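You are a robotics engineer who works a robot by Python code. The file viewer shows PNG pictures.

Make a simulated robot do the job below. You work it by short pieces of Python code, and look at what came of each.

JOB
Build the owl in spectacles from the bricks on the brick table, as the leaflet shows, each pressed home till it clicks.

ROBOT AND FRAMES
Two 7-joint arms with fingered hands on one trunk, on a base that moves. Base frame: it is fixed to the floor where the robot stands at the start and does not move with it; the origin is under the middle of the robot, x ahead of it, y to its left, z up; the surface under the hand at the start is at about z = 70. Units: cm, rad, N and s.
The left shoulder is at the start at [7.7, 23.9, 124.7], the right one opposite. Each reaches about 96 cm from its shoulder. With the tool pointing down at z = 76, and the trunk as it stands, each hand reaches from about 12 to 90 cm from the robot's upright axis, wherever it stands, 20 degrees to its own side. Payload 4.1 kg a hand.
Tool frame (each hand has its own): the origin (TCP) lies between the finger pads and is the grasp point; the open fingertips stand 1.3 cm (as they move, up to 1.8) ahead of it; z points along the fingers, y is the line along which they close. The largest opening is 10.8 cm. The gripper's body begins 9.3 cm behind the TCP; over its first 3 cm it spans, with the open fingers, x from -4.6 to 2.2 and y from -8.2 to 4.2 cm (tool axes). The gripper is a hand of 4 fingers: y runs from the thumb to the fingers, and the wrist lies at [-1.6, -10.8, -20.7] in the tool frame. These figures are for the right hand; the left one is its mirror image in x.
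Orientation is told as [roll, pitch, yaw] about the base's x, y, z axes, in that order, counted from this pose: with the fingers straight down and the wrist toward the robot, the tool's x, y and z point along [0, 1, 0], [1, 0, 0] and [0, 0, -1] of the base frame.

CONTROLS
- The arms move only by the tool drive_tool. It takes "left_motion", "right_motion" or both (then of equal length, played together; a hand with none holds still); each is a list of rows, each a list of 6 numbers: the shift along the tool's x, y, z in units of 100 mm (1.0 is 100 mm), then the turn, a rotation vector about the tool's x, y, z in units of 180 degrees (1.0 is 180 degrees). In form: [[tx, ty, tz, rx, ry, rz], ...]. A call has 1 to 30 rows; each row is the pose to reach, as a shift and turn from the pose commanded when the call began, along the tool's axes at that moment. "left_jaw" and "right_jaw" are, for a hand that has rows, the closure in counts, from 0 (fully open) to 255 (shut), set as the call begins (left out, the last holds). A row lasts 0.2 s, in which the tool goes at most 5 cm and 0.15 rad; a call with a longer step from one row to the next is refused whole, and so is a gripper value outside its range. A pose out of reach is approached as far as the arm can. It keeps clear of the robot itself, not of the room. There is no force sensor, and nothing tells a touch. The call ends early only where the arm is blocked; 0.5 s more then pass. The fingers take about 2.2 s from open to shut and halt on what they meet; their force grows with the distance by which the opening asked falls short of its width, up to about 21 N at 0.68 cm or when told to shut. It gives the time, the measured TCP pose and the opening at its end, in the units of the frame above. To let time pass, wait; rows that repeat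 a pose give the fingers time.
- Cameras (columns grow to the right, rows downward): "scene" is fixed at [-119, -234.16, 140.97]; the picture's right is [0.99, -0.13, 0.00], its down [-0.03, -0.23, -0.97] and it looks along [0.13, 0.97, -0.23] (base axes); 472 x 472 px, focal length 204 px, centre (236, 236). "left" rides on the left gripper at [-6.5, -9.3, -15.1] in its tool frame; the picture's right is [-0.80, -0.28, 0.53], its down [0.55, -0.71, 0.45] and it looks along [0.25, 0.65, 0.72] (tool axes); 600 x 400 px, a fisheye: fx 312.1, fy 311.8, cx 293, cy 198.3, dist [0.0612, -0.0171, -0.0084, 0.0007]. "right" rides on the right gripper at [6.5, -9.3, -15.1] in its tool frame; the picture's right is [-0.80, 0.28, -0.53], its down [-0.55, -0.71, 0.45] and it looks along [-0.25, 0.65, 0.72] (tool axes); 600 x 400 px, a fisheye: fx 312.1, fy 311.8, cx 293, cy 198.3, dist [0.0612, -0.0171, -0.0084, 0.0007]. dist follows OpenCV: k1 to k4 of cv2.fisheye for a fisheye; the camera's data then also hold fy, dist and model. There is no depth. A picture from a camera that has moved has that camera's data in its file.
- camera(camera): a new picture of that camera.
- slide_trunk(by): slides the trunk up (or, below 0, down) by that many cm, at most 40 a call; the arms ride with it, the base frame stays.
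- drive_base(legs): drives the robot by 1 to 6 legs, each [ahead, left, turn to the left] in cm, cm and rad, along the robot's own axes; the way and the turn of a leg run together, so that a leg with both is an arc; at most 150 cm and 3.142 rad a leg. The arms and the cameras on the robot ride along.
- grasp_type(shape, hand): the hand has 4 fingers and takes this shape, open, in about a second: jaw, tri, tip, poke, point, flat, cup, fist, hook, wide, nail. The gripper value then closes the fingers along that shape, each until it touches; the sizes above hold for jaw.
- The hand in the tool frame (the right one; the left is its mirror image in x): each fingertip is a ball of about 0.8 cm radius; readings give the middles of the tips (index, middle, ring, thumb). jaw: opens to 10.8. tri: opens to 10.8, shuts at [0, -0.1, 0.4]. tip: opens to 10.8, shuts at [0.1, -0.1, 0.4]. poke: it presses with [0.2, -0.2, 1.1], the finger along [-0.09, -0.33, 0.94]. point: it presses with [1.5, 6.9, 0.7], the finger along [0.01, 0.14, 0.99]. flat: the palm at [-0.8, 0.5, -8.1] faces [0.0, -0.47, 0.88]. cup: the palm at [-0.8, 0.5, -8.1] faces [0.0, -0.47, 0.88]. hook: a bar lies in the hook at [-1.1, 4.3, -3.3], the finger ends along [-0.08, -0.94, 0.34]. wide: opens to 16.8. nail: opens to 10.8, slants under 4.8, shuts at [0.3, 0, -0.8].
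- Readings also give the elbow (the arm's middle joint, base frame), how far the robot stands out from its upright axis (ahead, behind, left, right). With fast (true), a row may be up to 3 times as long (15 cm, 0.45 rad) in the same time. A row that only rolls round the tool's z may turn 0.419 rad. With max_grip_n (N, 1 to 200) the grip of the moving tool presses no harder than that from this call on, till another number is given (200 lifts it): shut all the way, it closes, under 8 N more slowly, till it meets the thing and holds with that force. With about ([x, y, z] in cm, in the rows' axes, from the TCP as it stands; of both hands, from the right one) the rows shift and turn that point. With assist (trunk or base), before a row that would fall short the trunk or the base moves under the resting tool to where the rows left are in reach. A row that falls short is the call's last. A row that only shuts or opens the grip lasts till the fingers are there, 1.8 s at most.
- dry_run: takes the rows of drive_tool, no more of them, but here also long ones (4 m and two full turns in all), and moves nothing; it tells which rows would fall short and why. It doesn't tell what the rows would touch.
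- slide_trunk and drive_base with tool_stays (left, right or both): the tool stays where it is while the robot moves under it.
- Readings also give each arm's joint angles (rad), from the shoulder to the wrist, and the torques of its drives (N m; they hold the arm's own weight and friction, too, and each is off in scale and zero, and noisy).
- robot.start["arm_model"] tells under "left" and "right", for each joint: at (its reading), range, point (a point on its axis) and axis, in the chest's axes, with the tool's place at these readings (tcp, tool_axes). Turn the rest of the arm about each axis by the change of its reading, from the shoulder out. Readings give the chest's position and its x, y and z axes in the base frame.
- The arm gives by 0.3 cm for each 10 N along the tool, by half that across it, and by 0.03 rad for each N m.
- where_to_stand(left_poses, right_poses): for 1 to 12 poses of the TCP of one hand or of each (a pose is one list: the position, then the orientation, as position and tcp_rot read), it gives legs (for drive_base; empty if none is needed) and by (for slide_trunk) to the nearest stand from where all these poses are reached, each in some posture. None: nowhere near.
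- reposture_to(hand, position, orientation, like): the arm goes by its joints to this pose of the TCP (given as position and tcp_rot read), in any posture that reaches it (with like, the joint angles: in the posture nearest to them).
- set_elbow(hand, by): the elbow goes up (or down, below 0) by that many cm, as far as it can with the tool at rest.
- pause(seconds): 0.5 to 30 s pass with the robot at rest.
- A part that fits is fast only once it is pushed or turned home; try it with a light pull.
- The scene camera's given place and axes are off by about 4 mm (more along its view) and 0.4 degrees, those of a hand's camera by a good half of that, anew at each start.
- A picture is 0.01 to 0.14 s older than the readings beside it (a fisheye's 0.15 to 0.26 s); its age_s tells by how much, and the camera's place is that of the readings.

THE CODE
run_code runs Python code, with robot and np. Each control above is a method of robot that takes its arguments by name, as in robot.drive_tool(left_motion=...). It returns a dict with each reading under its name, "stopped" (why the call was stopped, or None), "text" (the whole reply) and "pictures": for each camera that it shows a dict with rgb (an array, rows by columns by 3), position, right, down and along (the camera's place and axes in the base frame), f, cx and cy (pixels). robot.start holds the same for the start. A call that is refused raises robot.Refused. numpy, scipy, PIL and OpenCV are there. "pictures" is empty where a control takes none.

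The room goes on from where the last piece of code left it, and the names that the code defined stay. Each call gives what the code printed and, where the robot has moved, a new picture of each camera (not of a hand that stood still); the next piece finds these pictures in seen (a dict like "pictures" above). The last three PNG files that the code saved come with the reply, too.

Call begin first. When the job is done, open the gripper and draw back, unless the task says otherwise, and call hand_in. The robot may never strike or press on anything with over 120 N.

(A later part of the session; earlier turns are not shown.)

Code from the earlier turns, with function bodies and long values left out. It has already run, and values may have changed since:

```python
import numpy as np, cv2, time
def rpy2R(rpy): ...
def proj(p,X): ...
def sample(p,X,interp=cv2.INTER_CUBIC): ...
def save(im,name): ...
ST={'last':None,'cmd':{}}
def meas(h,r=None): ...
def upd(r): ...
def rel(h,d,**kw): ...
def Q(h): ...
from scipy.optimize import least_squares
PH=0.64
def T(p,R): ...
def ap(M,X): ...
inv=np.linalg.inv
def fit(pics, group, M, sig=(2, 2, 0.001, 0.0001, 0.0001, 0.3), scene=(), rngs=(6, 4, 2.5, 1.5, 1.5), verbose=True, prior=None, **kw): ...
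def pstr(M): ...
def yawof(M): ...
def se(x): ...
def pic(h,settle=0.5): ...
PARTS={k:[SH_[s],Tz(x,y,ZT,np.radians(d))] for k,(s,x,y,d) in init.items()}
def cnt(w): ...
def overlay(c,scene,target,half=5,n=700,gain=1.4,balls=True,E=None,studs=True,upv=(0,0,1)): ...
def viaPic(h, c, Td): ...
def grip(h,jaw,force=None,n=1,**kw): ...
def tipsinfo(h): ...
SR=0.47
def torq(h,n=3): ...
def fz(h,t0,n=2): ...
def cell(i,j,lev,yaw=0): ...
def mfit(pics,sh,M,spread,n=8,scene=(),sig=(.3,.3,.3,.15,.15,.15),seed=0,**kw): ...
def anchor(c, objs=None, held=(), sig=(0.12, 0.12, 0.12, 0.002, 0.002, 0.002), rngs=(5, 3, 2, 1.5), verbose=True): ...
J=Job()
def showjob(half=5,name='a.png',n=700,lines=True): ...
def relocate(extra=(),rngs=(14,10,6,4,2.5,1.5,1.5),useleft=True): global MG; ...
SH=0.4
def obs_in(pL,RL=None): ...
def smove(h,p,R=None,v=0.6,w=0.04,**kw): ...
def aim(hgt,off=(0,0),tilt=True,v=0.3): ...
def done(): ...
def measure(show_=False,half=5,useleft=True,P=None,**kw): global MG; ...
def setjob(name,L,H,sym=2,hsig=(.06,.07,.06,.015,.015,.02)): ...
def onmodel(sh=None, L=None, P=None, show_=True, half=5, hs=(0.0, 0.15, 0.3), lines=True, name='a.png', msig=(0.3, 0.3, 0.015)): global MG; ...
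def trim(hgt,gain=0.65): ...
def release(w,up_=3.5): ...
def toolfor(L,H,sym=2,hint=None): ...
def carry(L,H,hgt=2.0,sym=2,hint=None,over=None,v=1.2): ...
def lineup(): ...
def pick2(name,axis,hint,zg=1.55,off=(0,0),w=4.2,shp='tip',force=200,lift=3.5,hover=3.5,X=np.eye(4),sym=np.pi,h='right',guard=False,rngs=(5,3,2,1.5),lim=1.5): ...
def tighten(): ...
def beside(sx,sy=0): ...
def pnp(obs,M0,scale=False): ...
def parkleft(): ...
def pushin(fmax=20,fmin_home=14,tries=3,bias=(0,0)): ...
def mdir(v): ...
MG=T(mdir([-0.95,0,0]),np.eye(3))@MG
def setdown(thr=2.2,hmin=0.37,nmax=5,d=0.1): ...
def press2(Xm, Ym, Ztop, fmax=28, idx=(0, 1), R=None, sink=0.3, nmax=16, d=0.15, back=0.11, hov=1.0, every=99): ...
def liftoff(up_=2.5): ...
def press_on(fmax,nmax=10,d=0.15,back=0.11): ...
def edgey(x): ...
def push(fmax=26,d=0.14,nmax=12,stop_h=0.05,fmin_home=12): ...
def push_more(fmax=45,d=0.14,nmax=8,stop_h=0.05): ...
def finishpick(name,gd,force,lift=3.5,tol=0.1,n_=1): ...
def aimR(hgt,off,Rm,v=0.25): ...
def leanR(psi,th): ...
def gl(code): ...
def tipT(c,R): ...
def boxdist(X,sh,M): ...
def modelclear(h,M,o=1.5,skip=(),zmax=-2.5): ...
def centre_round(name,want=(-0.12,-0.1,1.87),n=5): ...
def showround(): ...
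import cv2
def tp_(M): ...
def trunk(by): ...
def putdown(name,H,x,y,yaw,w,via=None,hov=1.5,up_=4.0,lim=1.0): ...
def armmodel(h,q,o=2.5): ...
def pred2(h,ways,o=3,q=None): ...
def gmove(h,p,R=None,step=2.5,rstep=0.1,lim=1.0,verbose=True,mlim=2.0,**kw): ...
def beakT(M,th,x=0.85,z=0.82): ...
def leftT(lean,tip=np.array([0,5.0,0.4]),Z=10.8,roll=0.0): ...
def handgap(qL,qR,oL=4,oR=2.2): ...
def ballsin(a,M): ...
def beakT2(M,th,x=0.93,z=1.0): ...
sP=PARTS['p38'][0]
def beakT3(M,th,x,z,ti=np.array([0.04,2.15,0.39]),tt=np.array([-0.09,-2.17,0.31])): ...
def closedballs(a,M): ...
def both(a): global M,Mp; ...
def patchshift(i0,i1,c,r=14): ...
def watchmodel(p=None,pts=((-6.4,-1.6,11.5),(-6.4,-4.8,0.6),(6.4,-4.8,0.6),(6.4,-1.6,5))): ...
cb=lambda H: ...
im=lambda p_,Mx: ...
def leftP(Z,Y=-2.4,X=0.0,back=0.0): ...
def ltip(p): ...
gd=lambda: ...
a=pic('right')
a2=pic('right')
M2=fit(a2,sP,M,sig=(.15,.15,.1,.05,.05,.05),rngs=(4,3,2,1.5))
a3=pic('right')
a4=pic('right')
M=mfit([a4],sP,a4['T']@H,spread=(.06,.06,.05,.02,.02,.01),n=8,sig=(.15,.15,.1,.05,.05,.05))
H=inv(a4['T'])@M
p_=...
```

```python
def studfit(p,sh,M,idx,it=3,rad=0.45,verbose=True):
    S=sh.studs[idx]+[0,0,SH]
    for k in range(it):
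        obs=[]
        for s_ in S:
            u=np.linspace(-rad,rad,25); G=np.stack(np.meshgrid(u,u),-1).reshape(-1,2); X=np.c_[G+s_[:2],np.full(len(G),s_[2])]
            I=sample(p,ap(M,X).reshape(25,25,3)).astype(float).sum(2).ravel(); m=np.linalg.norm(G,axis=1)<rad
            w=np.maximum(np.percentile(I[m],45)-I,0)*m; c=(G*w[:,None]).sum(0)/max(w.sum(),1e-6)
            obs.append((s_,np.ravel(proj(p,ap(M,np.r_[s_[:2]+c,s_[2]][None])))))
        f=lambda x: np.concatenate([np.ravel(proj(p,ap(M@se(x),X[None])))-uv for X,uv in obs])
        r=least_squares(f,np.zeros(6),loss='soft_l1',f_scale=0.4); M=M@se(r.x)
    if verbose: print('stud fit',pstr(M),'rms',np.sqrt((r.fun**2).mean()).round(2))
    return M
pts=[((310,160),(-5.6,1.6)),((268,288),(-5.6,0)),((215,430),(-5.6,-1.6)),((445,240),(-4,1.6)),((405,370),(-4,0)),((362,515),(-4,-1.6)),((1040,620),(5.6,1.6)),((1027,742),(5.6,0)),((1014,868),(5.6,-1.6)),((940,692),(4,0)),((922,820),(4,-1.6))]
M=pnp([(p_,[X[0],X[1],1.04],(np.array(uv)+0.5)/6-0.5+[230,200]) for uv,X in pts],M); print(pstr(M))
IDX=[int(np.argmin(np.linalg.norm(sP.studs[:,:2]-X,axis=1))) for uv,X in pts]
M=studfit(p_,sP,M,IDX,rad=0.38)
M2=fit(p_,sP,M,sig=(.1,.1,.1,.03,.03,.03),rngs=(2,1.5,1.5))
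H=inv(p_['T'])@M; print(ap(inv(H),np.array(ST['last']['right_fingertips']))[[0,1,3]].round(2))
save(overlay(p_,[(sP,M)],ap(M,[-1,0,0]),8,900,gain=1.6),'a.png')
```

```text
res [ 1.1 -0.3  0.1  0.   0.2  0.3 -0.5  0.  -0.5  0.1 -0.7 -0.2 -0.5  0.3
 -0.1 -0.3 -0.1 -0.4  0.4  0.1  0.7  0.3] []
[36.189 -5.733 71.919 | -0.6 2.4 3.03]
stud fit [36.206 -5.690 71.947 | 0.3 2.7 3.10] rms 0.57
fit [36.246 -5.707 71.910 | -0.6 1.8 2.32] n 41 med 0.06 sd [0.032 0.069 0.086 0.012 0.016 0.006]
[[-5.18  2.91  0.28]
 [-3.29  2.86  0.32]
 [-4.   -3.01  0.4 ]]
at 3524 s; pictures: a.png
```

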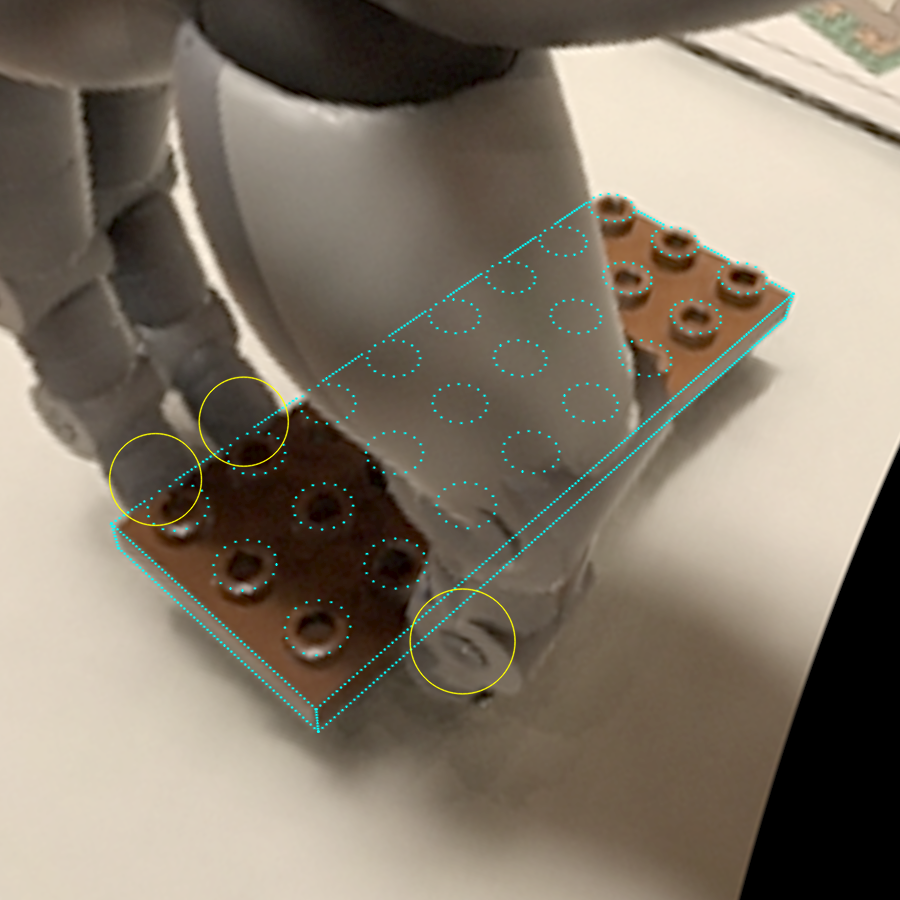

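```python
YM=yawof(MG)+np.pi/2
L=cell(3.5,2,18); Mt=toolfor(L,H,2,YM); print(pstr(Mt))
pred2('right',[([34,-10,86.5],1.0),([36,-18,86.5],Mt[:3,:3]),(Mt[:3,3]+[0,0,4],Mt[:3,:3]),(Mt[:3,3]+[0,0,2],Mt[:3,:3])],o=2.3)
smove('right',[34,-10,86.5],rpy2R([0,0,1.0]),v=1.3,w=0.06); smove('right',[36,-18,86.5],Mt[:3,:3],v=1.3,w=0.07); smove('right',Mt[:3,3]+[0,0,4],v=1.3); smove('right',Mt[:3,3]+[0,0,2.0],v=0.6)
print(Q('right'))
obs_in([35,Mt[1,3]+14.5,86])
a=pic('right'); M=studfit(a,sP,a['T']@H,IDX,rad=0.42); H=inv(a['T'])@M; print(ap(inv(H),np.array(ST['last']['right_fingertips']))[[0,1,3]].round(2))
P=relocate(extra=[(sP,M)],rngs=(8,6,4,2.5,1.5,1.5))
setjob('p38',L,H,2,hsig=(0.06,0.06,0.08,0.015,0.015,0.012)); measure(True,8)
```

```text
[39.328 -29.538 82.246 | -179.9 2.7 80.65]
[ 34.  -10.   86.5] [ 0.64  0.42 -1.28  2.09  0.36 -1.23  0.64] 0.0 leaf,stand,wall,minz,model [17.6 21.8 46.4 91.7 12.7]
[ 36.  -18.   86.5] [ 0.39  0.19 -1.15  2.01 -0.23 -1.9   1.32] 0.0 leaf,stand,wall,minz,model [17.7 19.7 44.9 86.6  8.7]
[ 39.3 -29.5  86.2] [ 0.33  0.45 -0.99  2.13 -0.11 -1.76  1.24] 0.0 leaf,stand,wall,minz,model [14.9 17.6 41.8 86.8  3. ]
[ 39.3 -29.5  84.2] [ 0.31  0.45 -1.01  2.09 -0.13 -1.7   1.26] 0.0 leaf,stand,wall,minz,model [13.9 17.5 41.8 87.9  1. ]
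[ 0.319  0.45  -1.021  2.087 -0.133 -1.703  1.264]
left [ 34.91 -15.22  85.95] [-0.031  0.539 -1.059  1.831 -1.541 -0.778  1.869] [-2.27, 22.27, 94.59] [20.6 23.4 48.7 79.8]
stud fit [38.732 -33.811 83.221 | -1.0 1.0 -97.84] rms 0.28
[[-5.11  2.83  0.31]
 [-3.35  2.83  0.42]
 [-4.03 -3.05  0.4 ]]
model moved [ 0.04 -0.16 -0.  ] -0.51 [39.536 -34.019 70.000 | 0.0 -0.0 -98.32]
   off [-0.09 -0.16  1.72] rot [-0.7  0.6 -0.3] | dH [0.01 0.01 0.02] [-0.3 -0.4  0.1] | dG [ 0.11 -0.02] 0.7 | zmax 1.0 n 294
at 3542 s; pictures: scene, right, left, a.png
```

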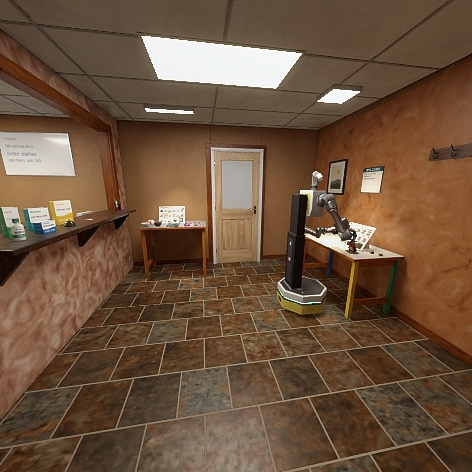

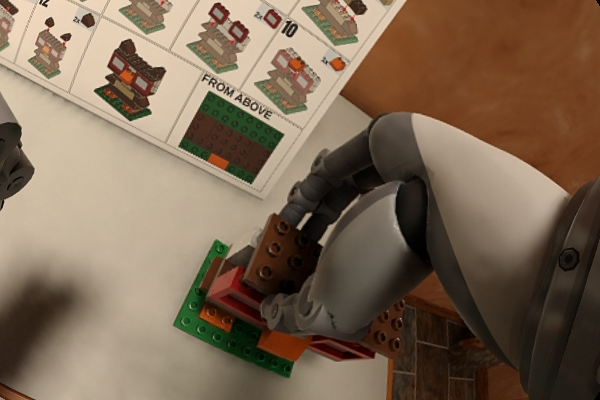

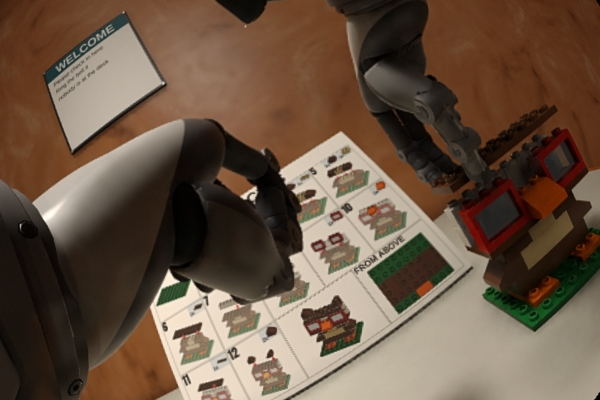

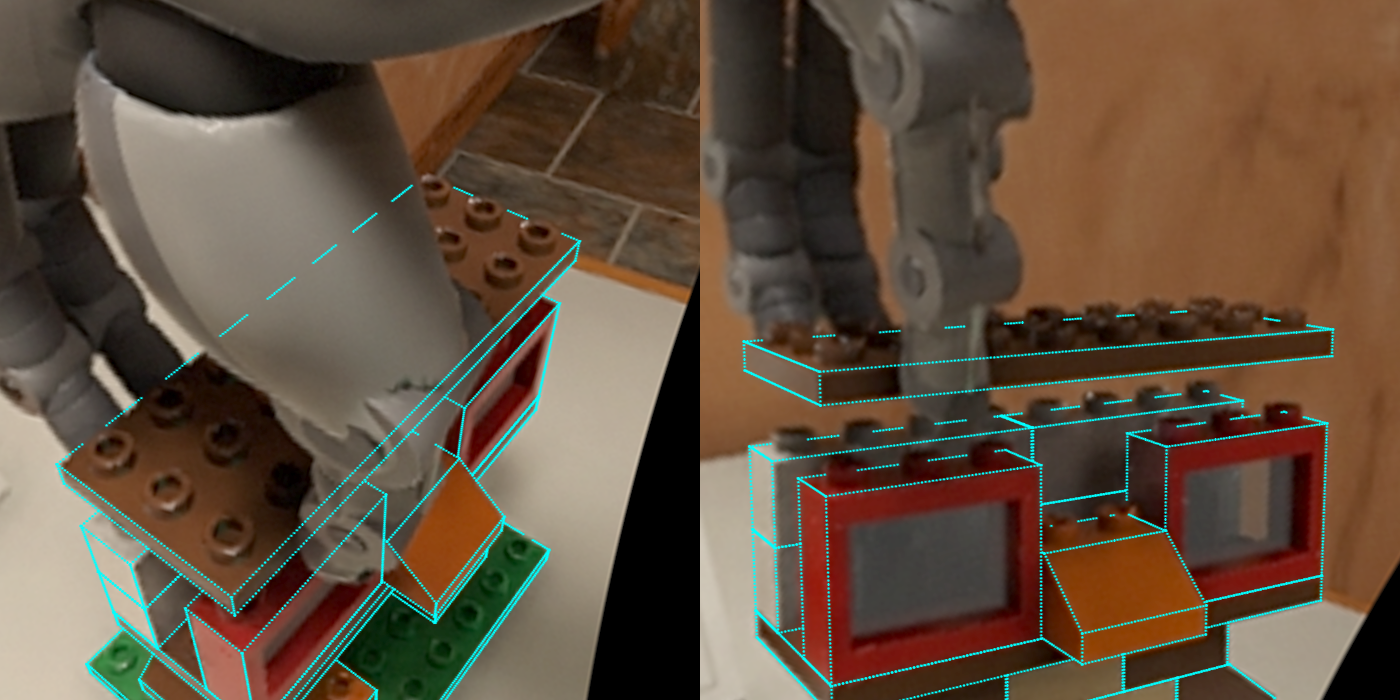

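```python
J.hsig=(0.04,0.04,0.05,0.012,0.015,0.012)
def m2(**k): J.H0=J.H; measure(**k)
aim(1.0); m2(); aim(0.68); m2(); trim(0.56); m2()
for i in range(2):
    if np.abs(J.err[:2]).max()>0.06 or abs(J.rot[2])>0.35: trim(0.54); m2()
showjob(8)
```

```text
off [-0.04 -0.02  1.02] rot [ 0.  -0.  -0.4] | dH [ 0.01  0.   -0.  ] [ 0. -0.  0.] | dG [-0.01 -0.  ] 0.0 | zmax 1.4 n 285
   off [-0.03 -0.02  0.63] rot [-0.1 -0.   0.1] | dH [-0.  0.  0.] [-0.  0.  0.] | dG [0.01 0.01] 0.1 | zmax 1.0 n 291
   off [-0.05 -0.03  0.55] rot [0.  0.  0.2] | dH [-0. -0. -0.] [-0.1  0.  -0. ] | dG [-0.    0.03] -0.0 | zmax 1.0 n 295
at 3548 s; pictures: scene, right, a.png
```

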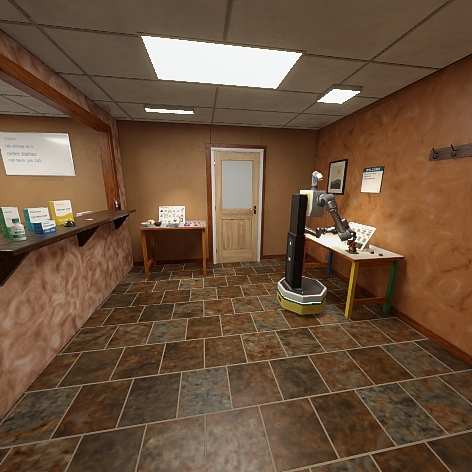

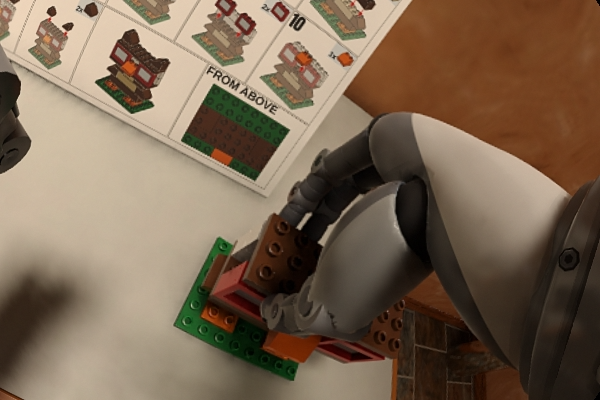

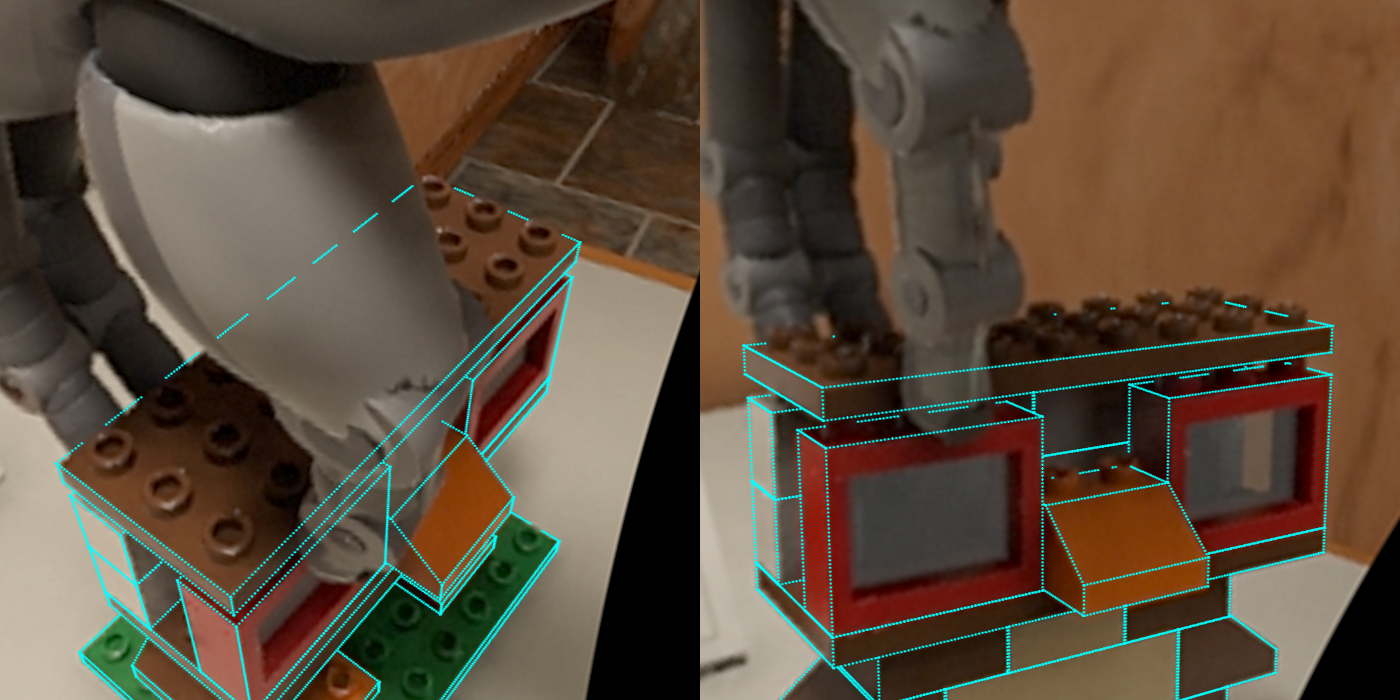

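```python
rel('right',mdir([0.03,0.02,-0.04]),quiet=True)
J.H0=J.H; setdown(thr=2.2,hmin=0.36,nmax=5,d=0.09); showjob(8)
```

```text
F [-0.4  0.5  0.5]   off [ 0.01 -0.02  0.42] rot [-0.2  0.2  0.3] | dH [-0.   -0.01 -0.01] [0.3 0.1 0.2] | dG [ 0.03 -0.04] -0.3 | zmax 1.3 n 294
F [ 0.6 -0.1  0.4]   off [-0.01 -0.02  0.39] rot [-0.3 -0.1  0.3] | dH [-0.01 -0.   -0.03] [ 0.4 -0.1  0.1] | dG [-0.01  0.01] 0.0 | zmax 1.6 n 293
F [ 0.3 -0.8  2.7]   off [-0.02 -0.02  0.36] rot [-0.4 -0.1  0.3] | dH [-0.03 -0.   -0.06] [ 0.5 -0.1  0.1] | dG [0. 0.] -0.0 | zmax 1.6 n 286
at 3557 s; pictures: scene, a.png
```

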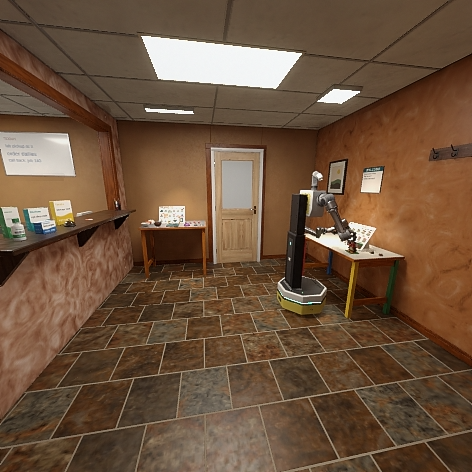

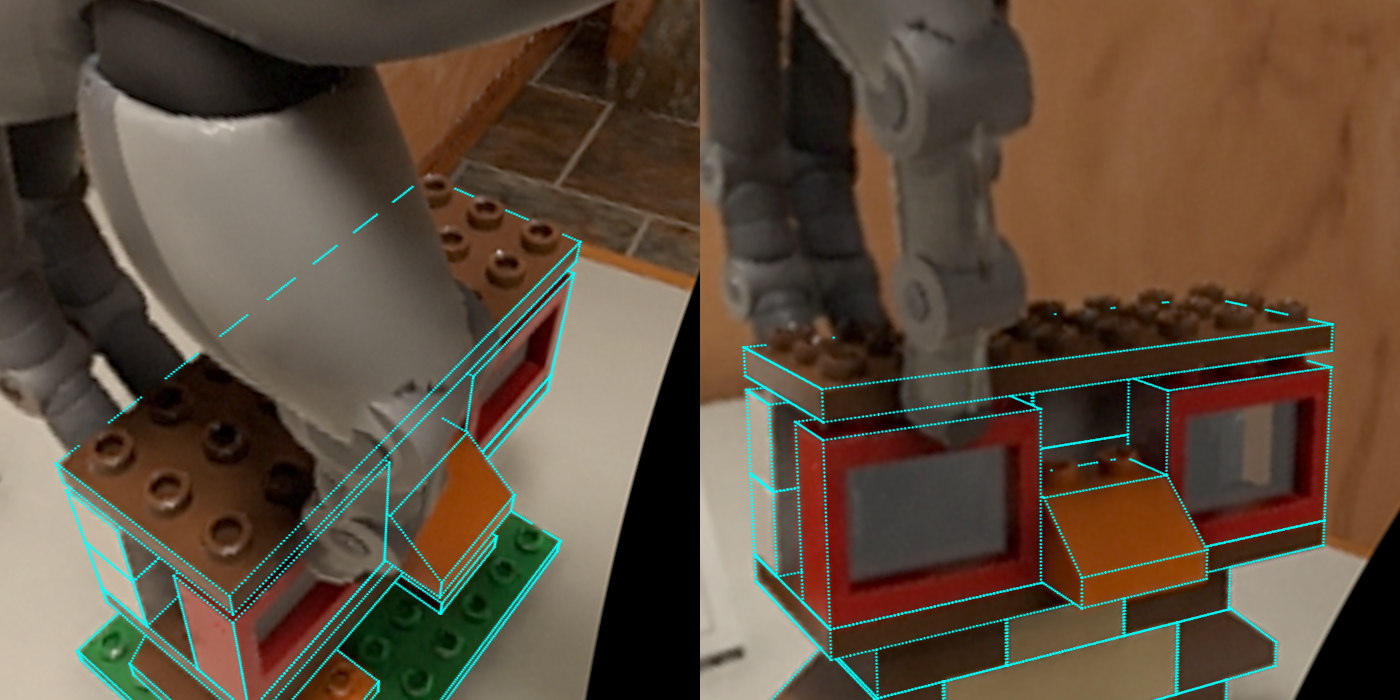

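```python
grip('right',cnt(6.0),force=200,n=3); smove('right',ST['cmd']['right'][0]+[0,0,3.0],v=0.6)
onmodel(half=8,hs=(0.2,0.33,0.42),lines=True)
```

```text
seat off [ 0.   -0.01  0.39] rot [ 0.  -0.5  0.1] | dH [ 0.   -0.01 -0.03] [ 0.  -0.5  0.1] | dG [-0.01 -0.03] -0.0 | zmax 1.0 n 342
   corner heights [0.33 0.33 0.44 0.44] [1626, 1628, 1629]
at 3560 s; pictures: scene, right, a.png
```

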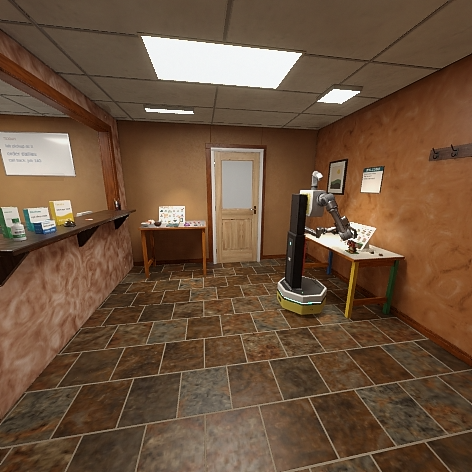

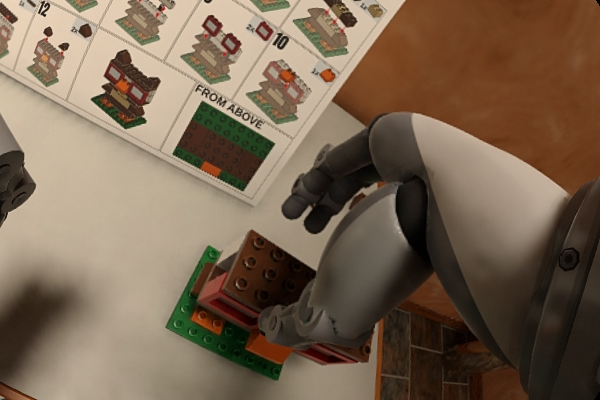

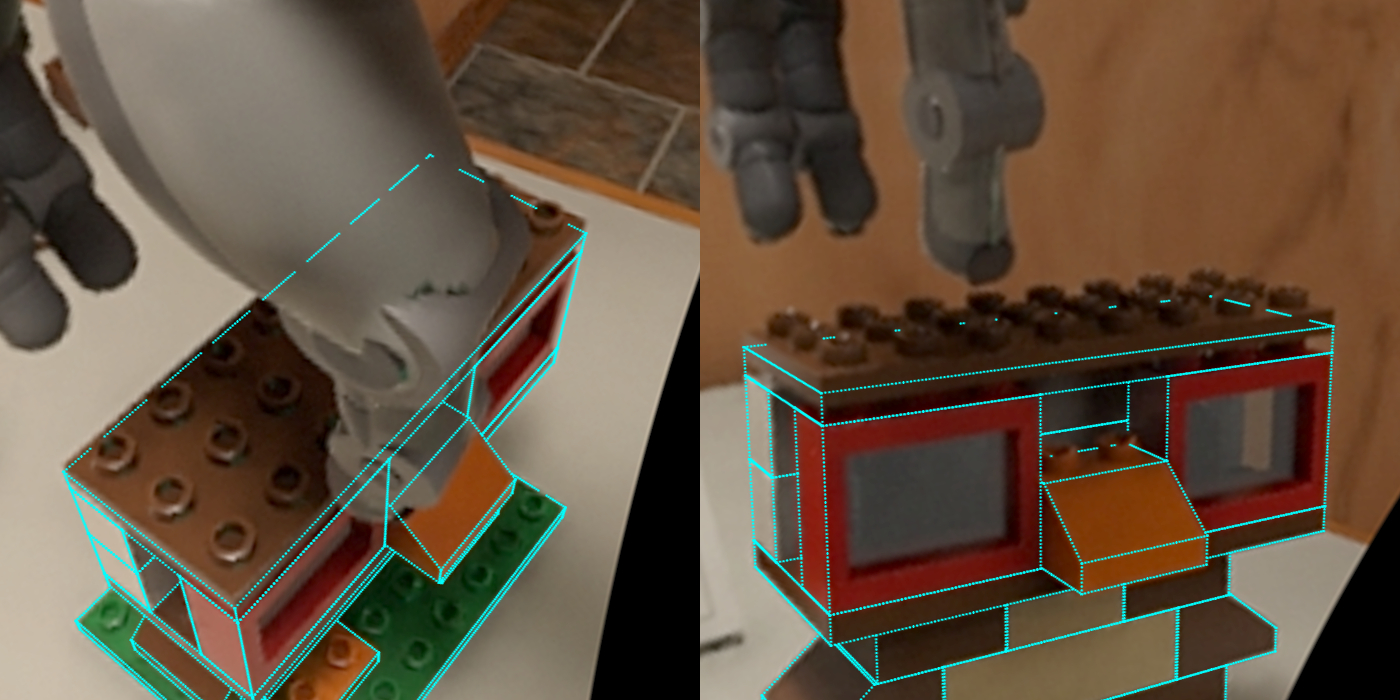

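```python
press2(-3.2,-0.8,19*PH+0.4+0.36,fmax=25,idx=(0,1),sink=0.06,nmax=16,d=0.15)
onmodel(half=8,hs=(0.0,0.15,0.3),lines=False)
```

```text
tips [[-4.18, -0.73, 14.02], [-2.33, -0.81, 14.14]]
84.31/0(-0,0) 84.30/3(0,-1) 84.26/8(-0,-1) 84.15/11(-1,-0) 84.10/17(-1,-0) 84.11/21(-2,-1) 84.12/26(-3,-2)
  seat off [ 0.   -0.01  0.3 ] rot [ 0.9 -0.5  0.1] | dH [ 0.   -0.01  0.  ] [ 0.9 -0.5  0.1] | dG [-0.01  0.04] -0.1 | zmax 1.3 n 289
   corner heights [0.21 0.28 0.32 0.4 ] [1515, 1529, 1548]
at 3574 s; pictures: scene, right, a.png
```

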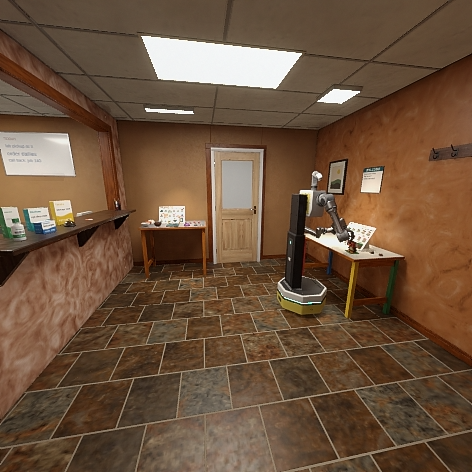

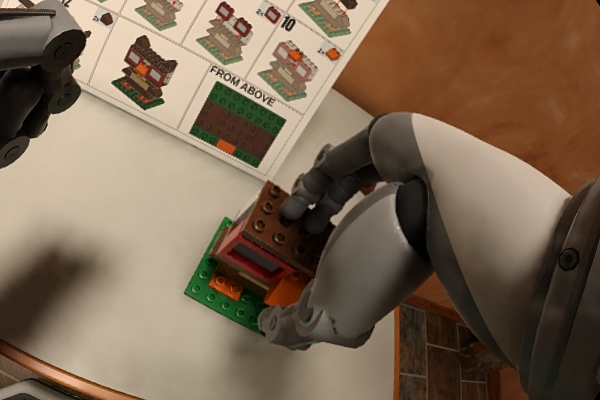

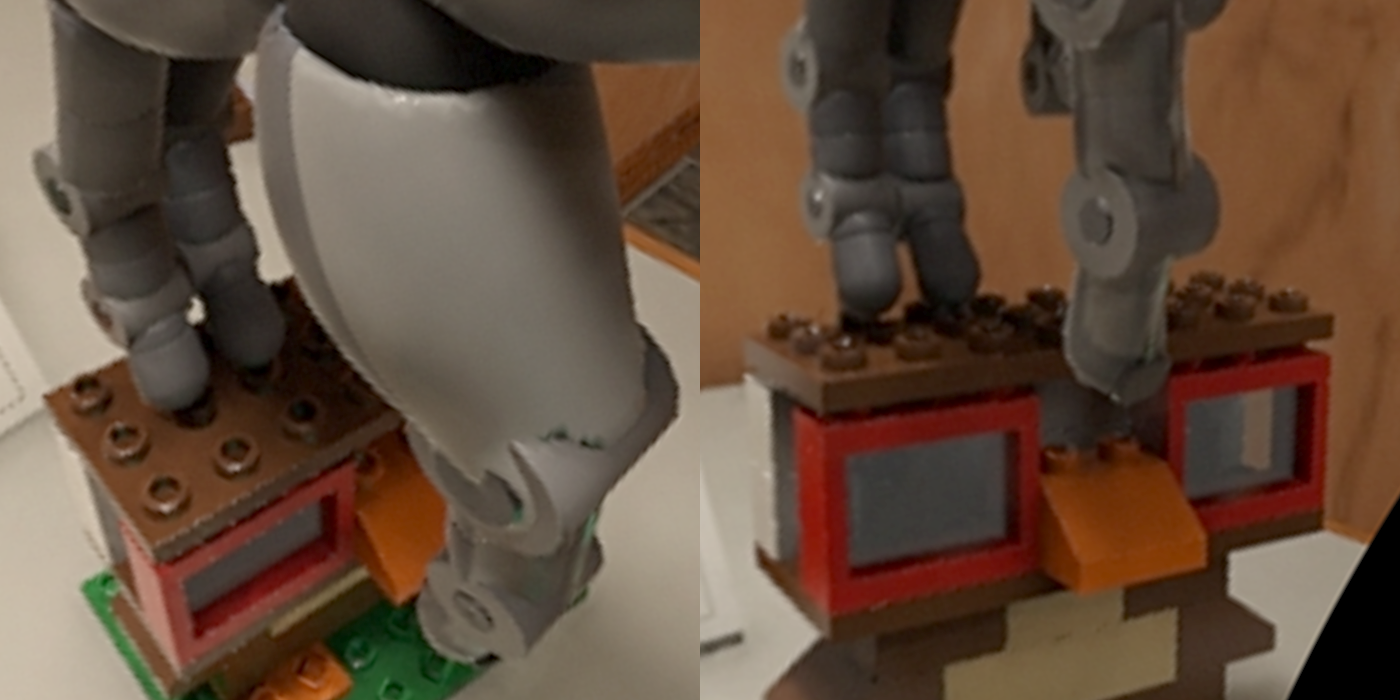

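```python
press_on(32,nmax=5,d=0.13)
onmodel(half=8,hs=(0.0,0.15,0.3),lines=False)
```

```text
84.12/26(-3,-2)[3.72 0.52] 83.97/27(-3,-2)[3.72 0.52] 83.93/32(-4,-3)[3.72 0.52]
  seat off [-0. -0.  0.] rot [1.  0.  0.1] | dH [-0. -0.  0.] [1.  0.  0.1] | dG [-0.08  0.05] -0.0 | zmax 0.9 n 271
   corner heights [-0.04  0.05 -0.04  0.04] [1596, 1586, 1589]
at 3577 s; pictures: scene, a.png
```

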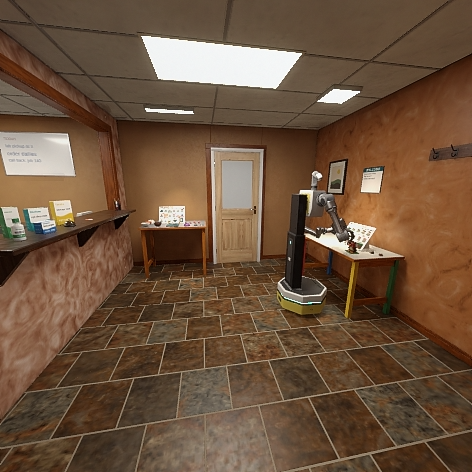

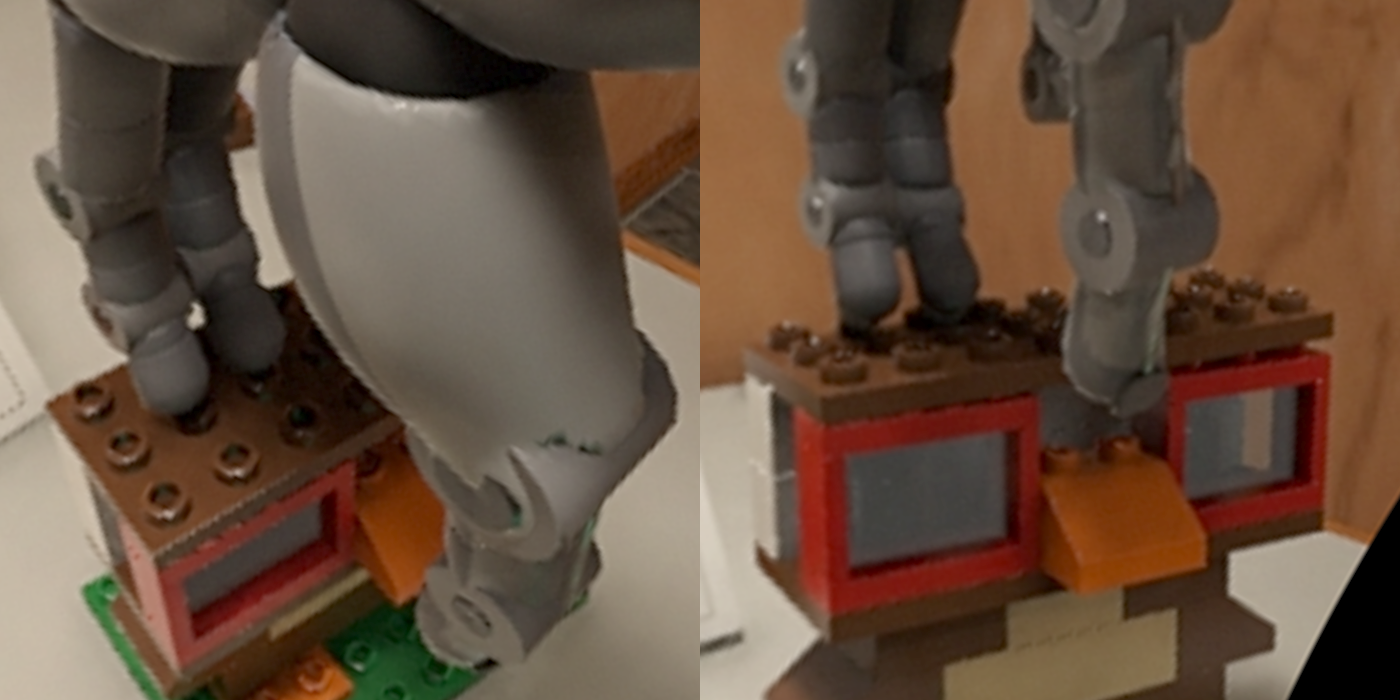

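```python
liftoff(1.6)
obs_in([34,-21,84.5])
press2(3.2,-0.9,19*PH+0.4+0.3,fmax=31,idx=(0,1),sink=-0.15,nmax=18,d=0.15)
onmodel(half=8,hs=(0.0,0.15,0.3),lines=False)
```

```text
unloaded [ 0.1 -0.4  0.8]
left [ 34.08 -20.97  84.45] [-0.016  0.4   -1.115  1.726 -1.576 -0.819  1.834] [-1.71, 16.91, 92.66] [20.8 24.4 49.7 78.3]
tips [[2.43, -0.92, 14.23], [4.1, -0.9, 14.39]]
84.38/-0(-0,0) 84.27/-0(0,-0) 84.25/-0(0,0) 84.23/7(-2,-1) 84.25/9(-2,0) 84.10/14(-3,-1) 84.13/19(-5,-1) 84.07/21(-5,-1) 84.04/24(-6,-2) 83.99/27(-7,-2) 83.91/27(-8,-2) 83.83/30(-8,-3) 83.80/34(-9,-2)
  seat off [ 0.01 -0.01  0.05] rot [2.2 0.2 0.1] | dH [ 0.01 -0.01 -0.1 ] [2.2 0.2 0.1] | dG [-0.01 -0.04] 0.1 | zmax 1.3 n 413
   corner heights [-0.01  0.17 -0.06  0.12] [1914, 1927, 1866]
at 3603 s; pictures: scene, right, left, a.png
```

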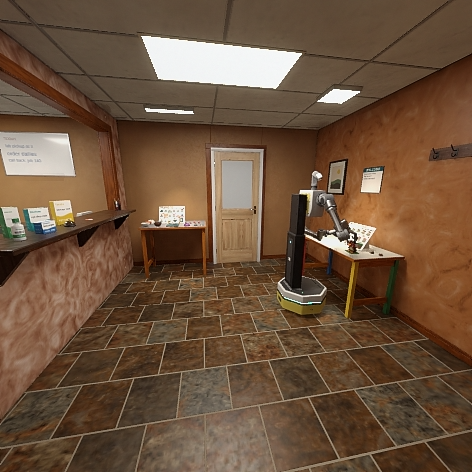

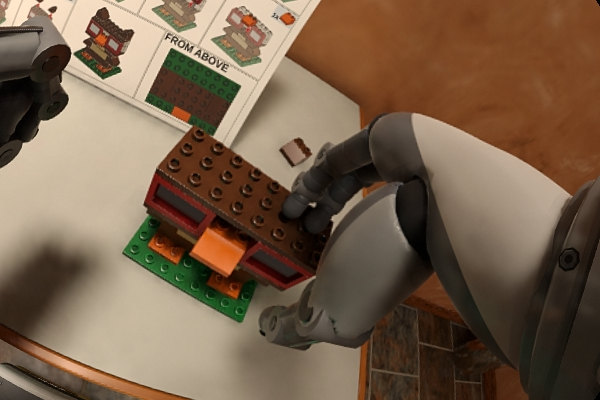

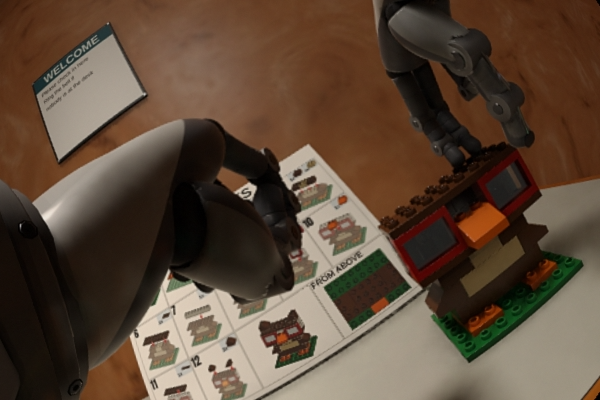

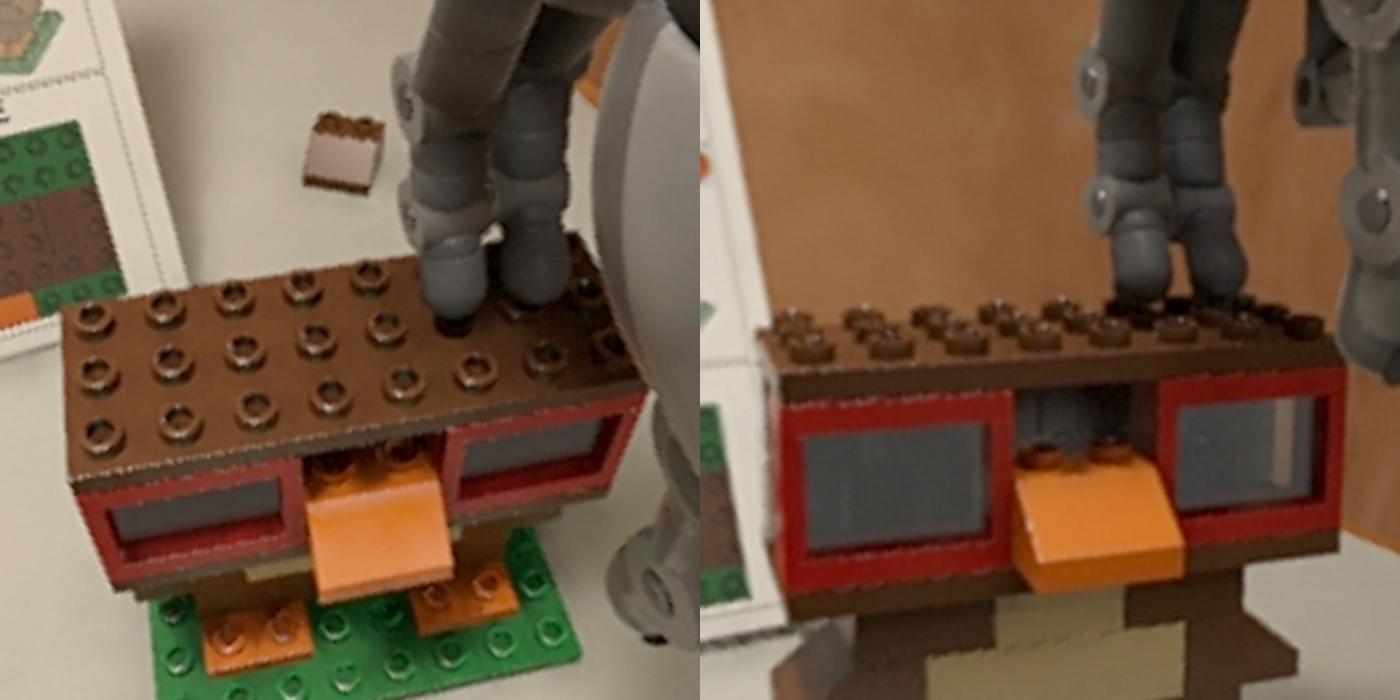

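```python
def press3(Xm,Ym,fmax,Z=19*PH+0.4,d=0.15,nmax=18):
    R=rpy2R([0,0,yawof(MG)+np.pi/2]); tp=np.array(ST['last']['right_fingertips'])[[0,1]].mean(0)
    Td=lambda: T(ap(MG,np.array([Xm,Ym,Z+1.05]))-R@tp,R)
    smove('right',Td()[:3,3]+[0,0,1.2],R,v=0.8,w=0.05)
    a=anchor(pic('right'),held=[(J.sh,MG@J.L)],verbose=False); g=viaPic('right',a,Td()); smove('right',g[:3,3]+[0,0,0.4],g[:3,:3],v=0.3)
    J.t0=torq('right',3); F=np.zeros(3); out=[]
    for i in range(nmax):
        dv=np.array([0,0,-d])
        if F[2]>2: dv+=-0.11*d*R[:,1]*[1,1,0]+np.r_[np.clip(0.006*F[:2],-0.04,0.04),0]
        rel('right',dv,quiet=True,tol=3); F=fz('right',J.t0,1); out.append('%.2f/%.0f(%.0f,%.0f)'%(meas('right')[0][2],F[2],F[0],F[1]))
        if F[2]>fmax: break
    print(' '.join(out)); J.F=F
liftoff(1.2)
press3(3.2,0.45,30)
onmodel(half=8,hs=(0.0,0.15),lines=False,name='b.png')
liftoff(1.2)
obs_in([35,-15.5,85])
press3(-3.2,0.45,30)
onmodel(half=8,hs=(0.0,0.15),lines=False)
```

```text
unloaded [ 0.5 -0.2  2. ]
84.04/-0(0,0) 83.90/-0(0,-0) 83.92/6(-2,-0) 83.92/8(-2,-0) 83.93/12(-1,0) 83.74/17(-2,-1) 83.71/22(-4,-0) 83.71/25(-6,-3) 83.73/27(-5,-2) 83.74/32(-6,-2)
  seat off [ 0.   -0.02  0.04] rot [1.3 0.2 0.1] | dH [ 0.   -0.02 -0.11] [1.3 0.2 0.1] | dG [0.12 0.03] 0.1 | zmax 1.1 n 420
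   corner heights [ 0.01  0.12 -0.04  0.07] [1866, 1870]
unloaded [ 0.1 -0.3  2. ]
left [ 35.01 -15.29  84.97] [-0.019  0.532 -1.068  1.798 -1.557 -0.782  1.901] [-1.97, 22.15, 94.42] [20.1 23.2 48.5 79. ]
84.27/0(-0,0) 84.00/0(0,-0) 84.03/2(0,-1) 83.91/7(-2,-1) 83.87/12(-3,-1) 83.90/17(-4,-2) 83.89/18(-3,-1) 83.84/24(-4,-2) 83.82/27(-4,-1) 83.82/28(-4,-1) 83.71/32(-5,-2)
  seat off [ 0.01 -0.01 -0.02] rot [ 0.4 -0.2  0.2] | dH [ 0.01 -0.01 -0.02] [ 0.4 -0.2  0.2] | dG [-0.   -0.03] -0.1 | zmax 0.8 n 292
   corner heights [-0.05 -0.02 -0.02  0.01] [1562, 1523]
at 3649 s; pictures: scene, right, left, b.png, a.png
```

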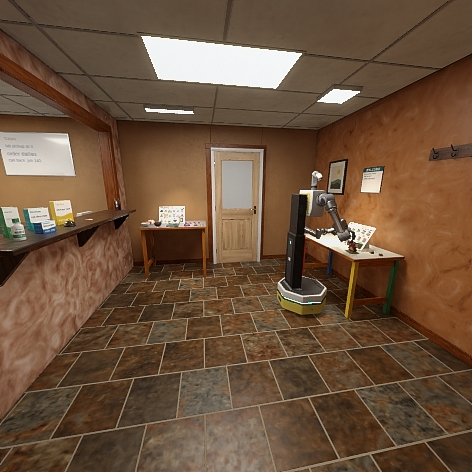

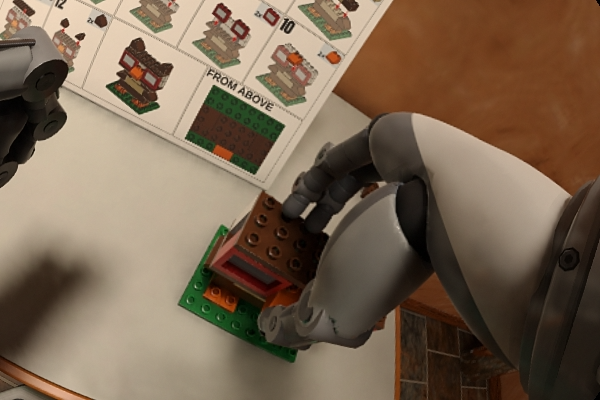

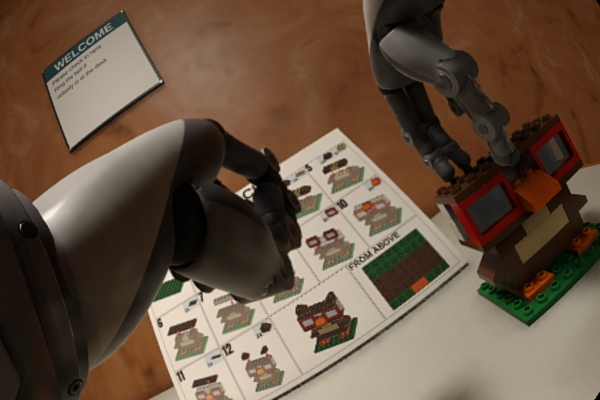

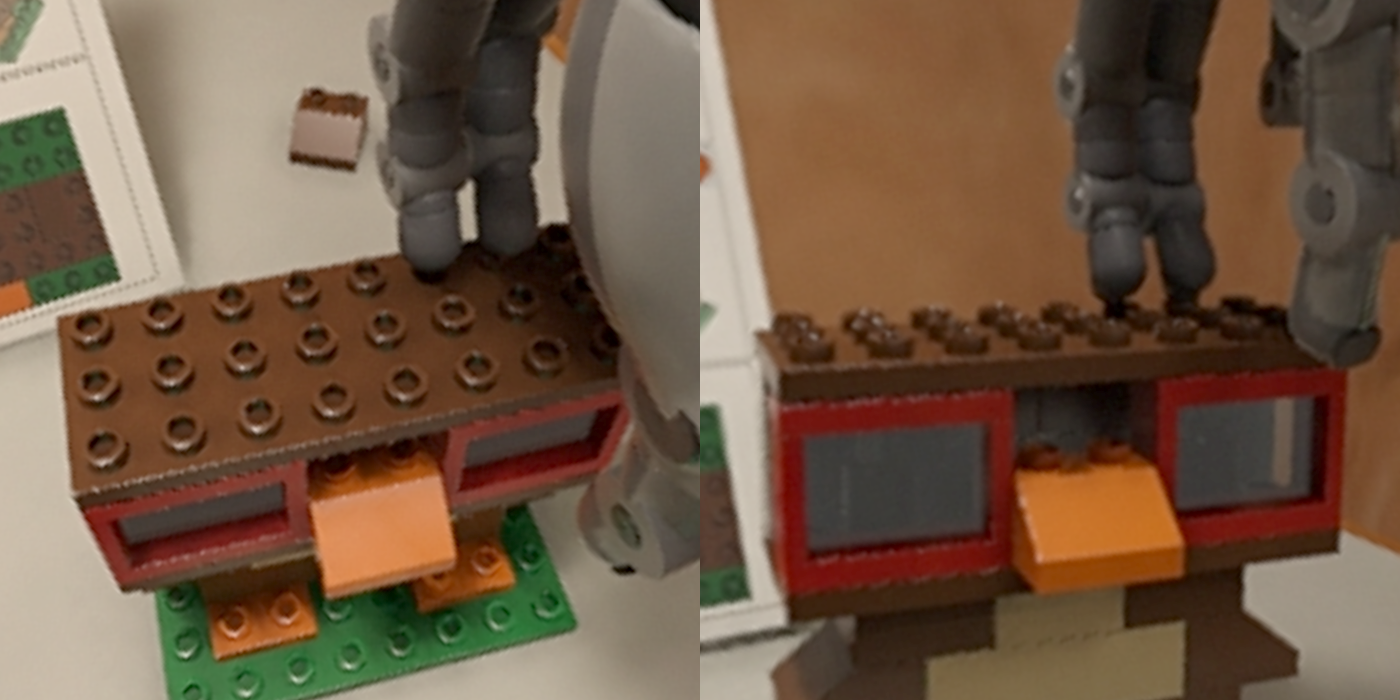

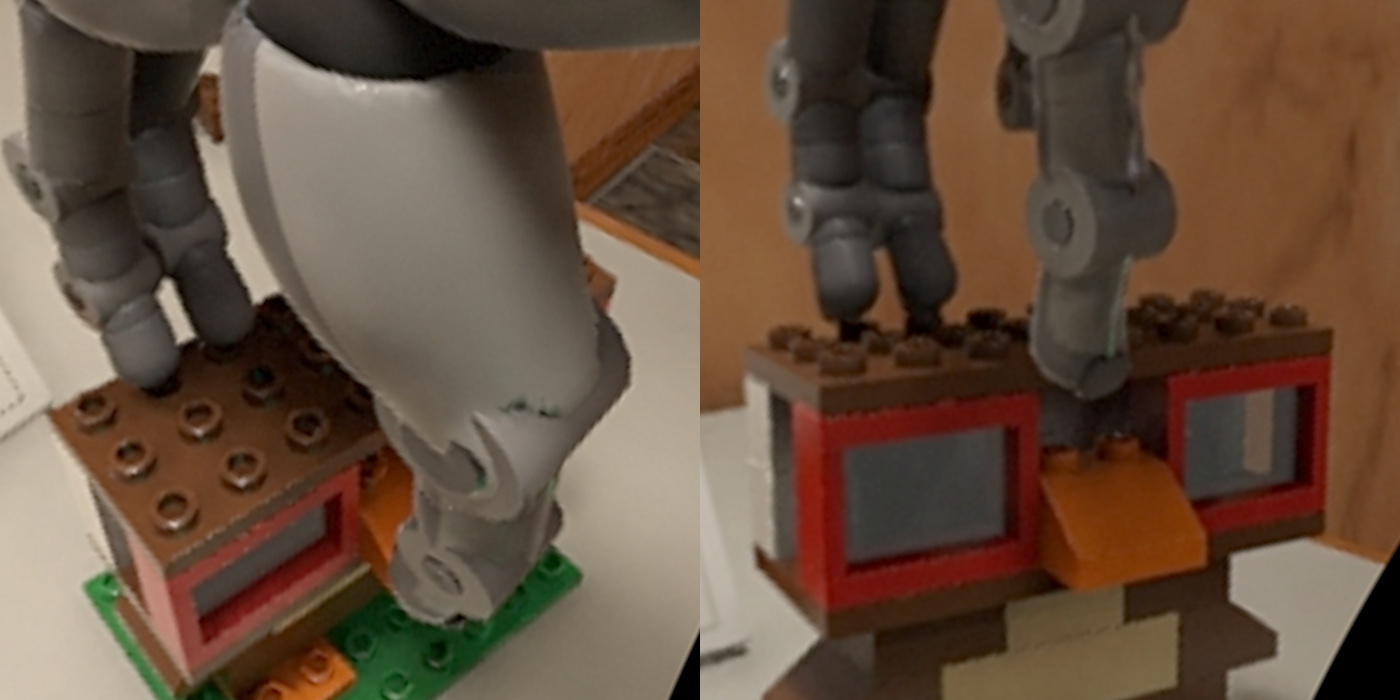

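```python
liftoff(2.5)
import inspect
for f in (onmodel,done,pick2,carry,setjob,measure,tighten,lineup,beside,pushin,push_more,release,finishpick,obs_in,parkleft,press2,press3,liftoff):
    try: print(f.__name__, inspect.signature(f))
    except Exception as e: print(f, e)
print(J.keys() if hasattr(J,'keys') else J)
```

```text
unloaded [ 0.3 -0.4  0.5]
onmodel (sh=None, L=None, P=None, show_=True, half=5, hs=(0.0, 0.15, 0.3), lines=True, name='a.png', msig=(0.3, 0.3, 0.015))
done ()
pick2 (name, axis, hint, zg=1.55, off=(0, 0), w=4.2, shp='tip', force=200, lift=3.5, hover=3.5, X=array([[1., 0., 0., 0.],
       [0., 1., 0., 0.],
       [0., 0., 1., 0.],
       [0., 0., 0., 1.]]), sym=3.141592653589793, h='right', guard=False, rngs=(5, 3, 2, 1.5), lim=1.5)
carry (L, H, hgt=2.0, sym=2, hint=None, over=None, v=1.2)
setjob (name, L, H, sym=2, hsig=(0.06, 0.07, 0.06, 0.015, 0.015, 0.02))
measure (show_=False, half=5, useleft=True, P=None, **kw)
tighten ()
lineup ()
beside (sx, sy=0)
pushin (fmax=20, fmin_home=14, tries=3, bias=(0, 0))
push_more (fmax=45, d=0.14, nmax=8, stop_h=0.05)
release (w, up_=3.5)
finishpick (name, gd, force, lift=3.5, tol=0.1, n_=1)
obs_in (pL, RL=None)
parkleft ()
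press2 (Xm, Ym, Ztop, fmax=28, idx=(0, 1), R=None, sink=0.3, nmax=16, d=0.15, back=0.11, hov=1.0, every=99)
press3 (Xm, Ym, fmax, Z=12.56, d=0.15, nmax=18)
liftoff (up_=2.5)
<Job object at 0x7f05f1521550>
at 3653 s; pictures: scene, right
```

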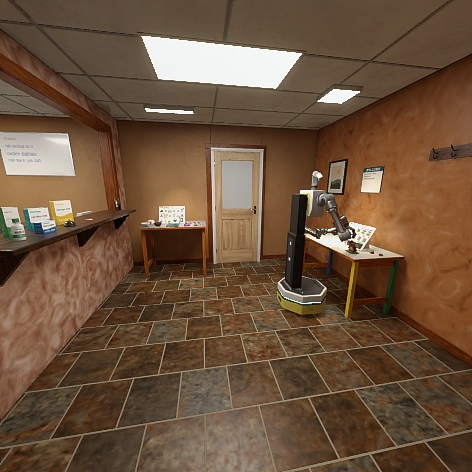

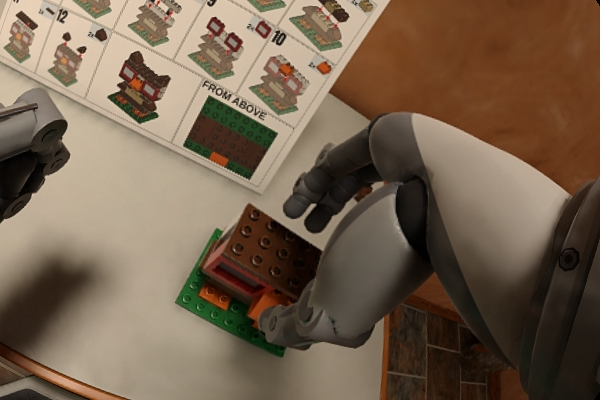

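```python
r=onmodel(half=8)
print(r if not isinstance(r,np.ndarray) else np.round(r,3))
print(np.round(MG,3), np.degrees(yawof(MG)))
```

```text
seat off [ 0.   -0.01 -0.02] rot [-0.1 -0.   0.2] | dH [ 0.   -0.01 -0.02] [-0.1 -0.   0.2] | dG [-0.03  0.  ] -0.0 | zmax 1.0 n 333
   corner heights [-0.02 -0.03 -0.01 -0.02] [1609, 1577, 1551]
[-0.024 -0.03  -0.013 -0.019]
[[ -0.139   0.99   -0.     39.656]
 [ -0.99   -0.139   0.    -34.013]
 [  0.      0.      1.     70.   ]
 [  0.      0.      0.      1.   ]] -97.97335094784187
at 3654 s; pictures: scene, a.png
```

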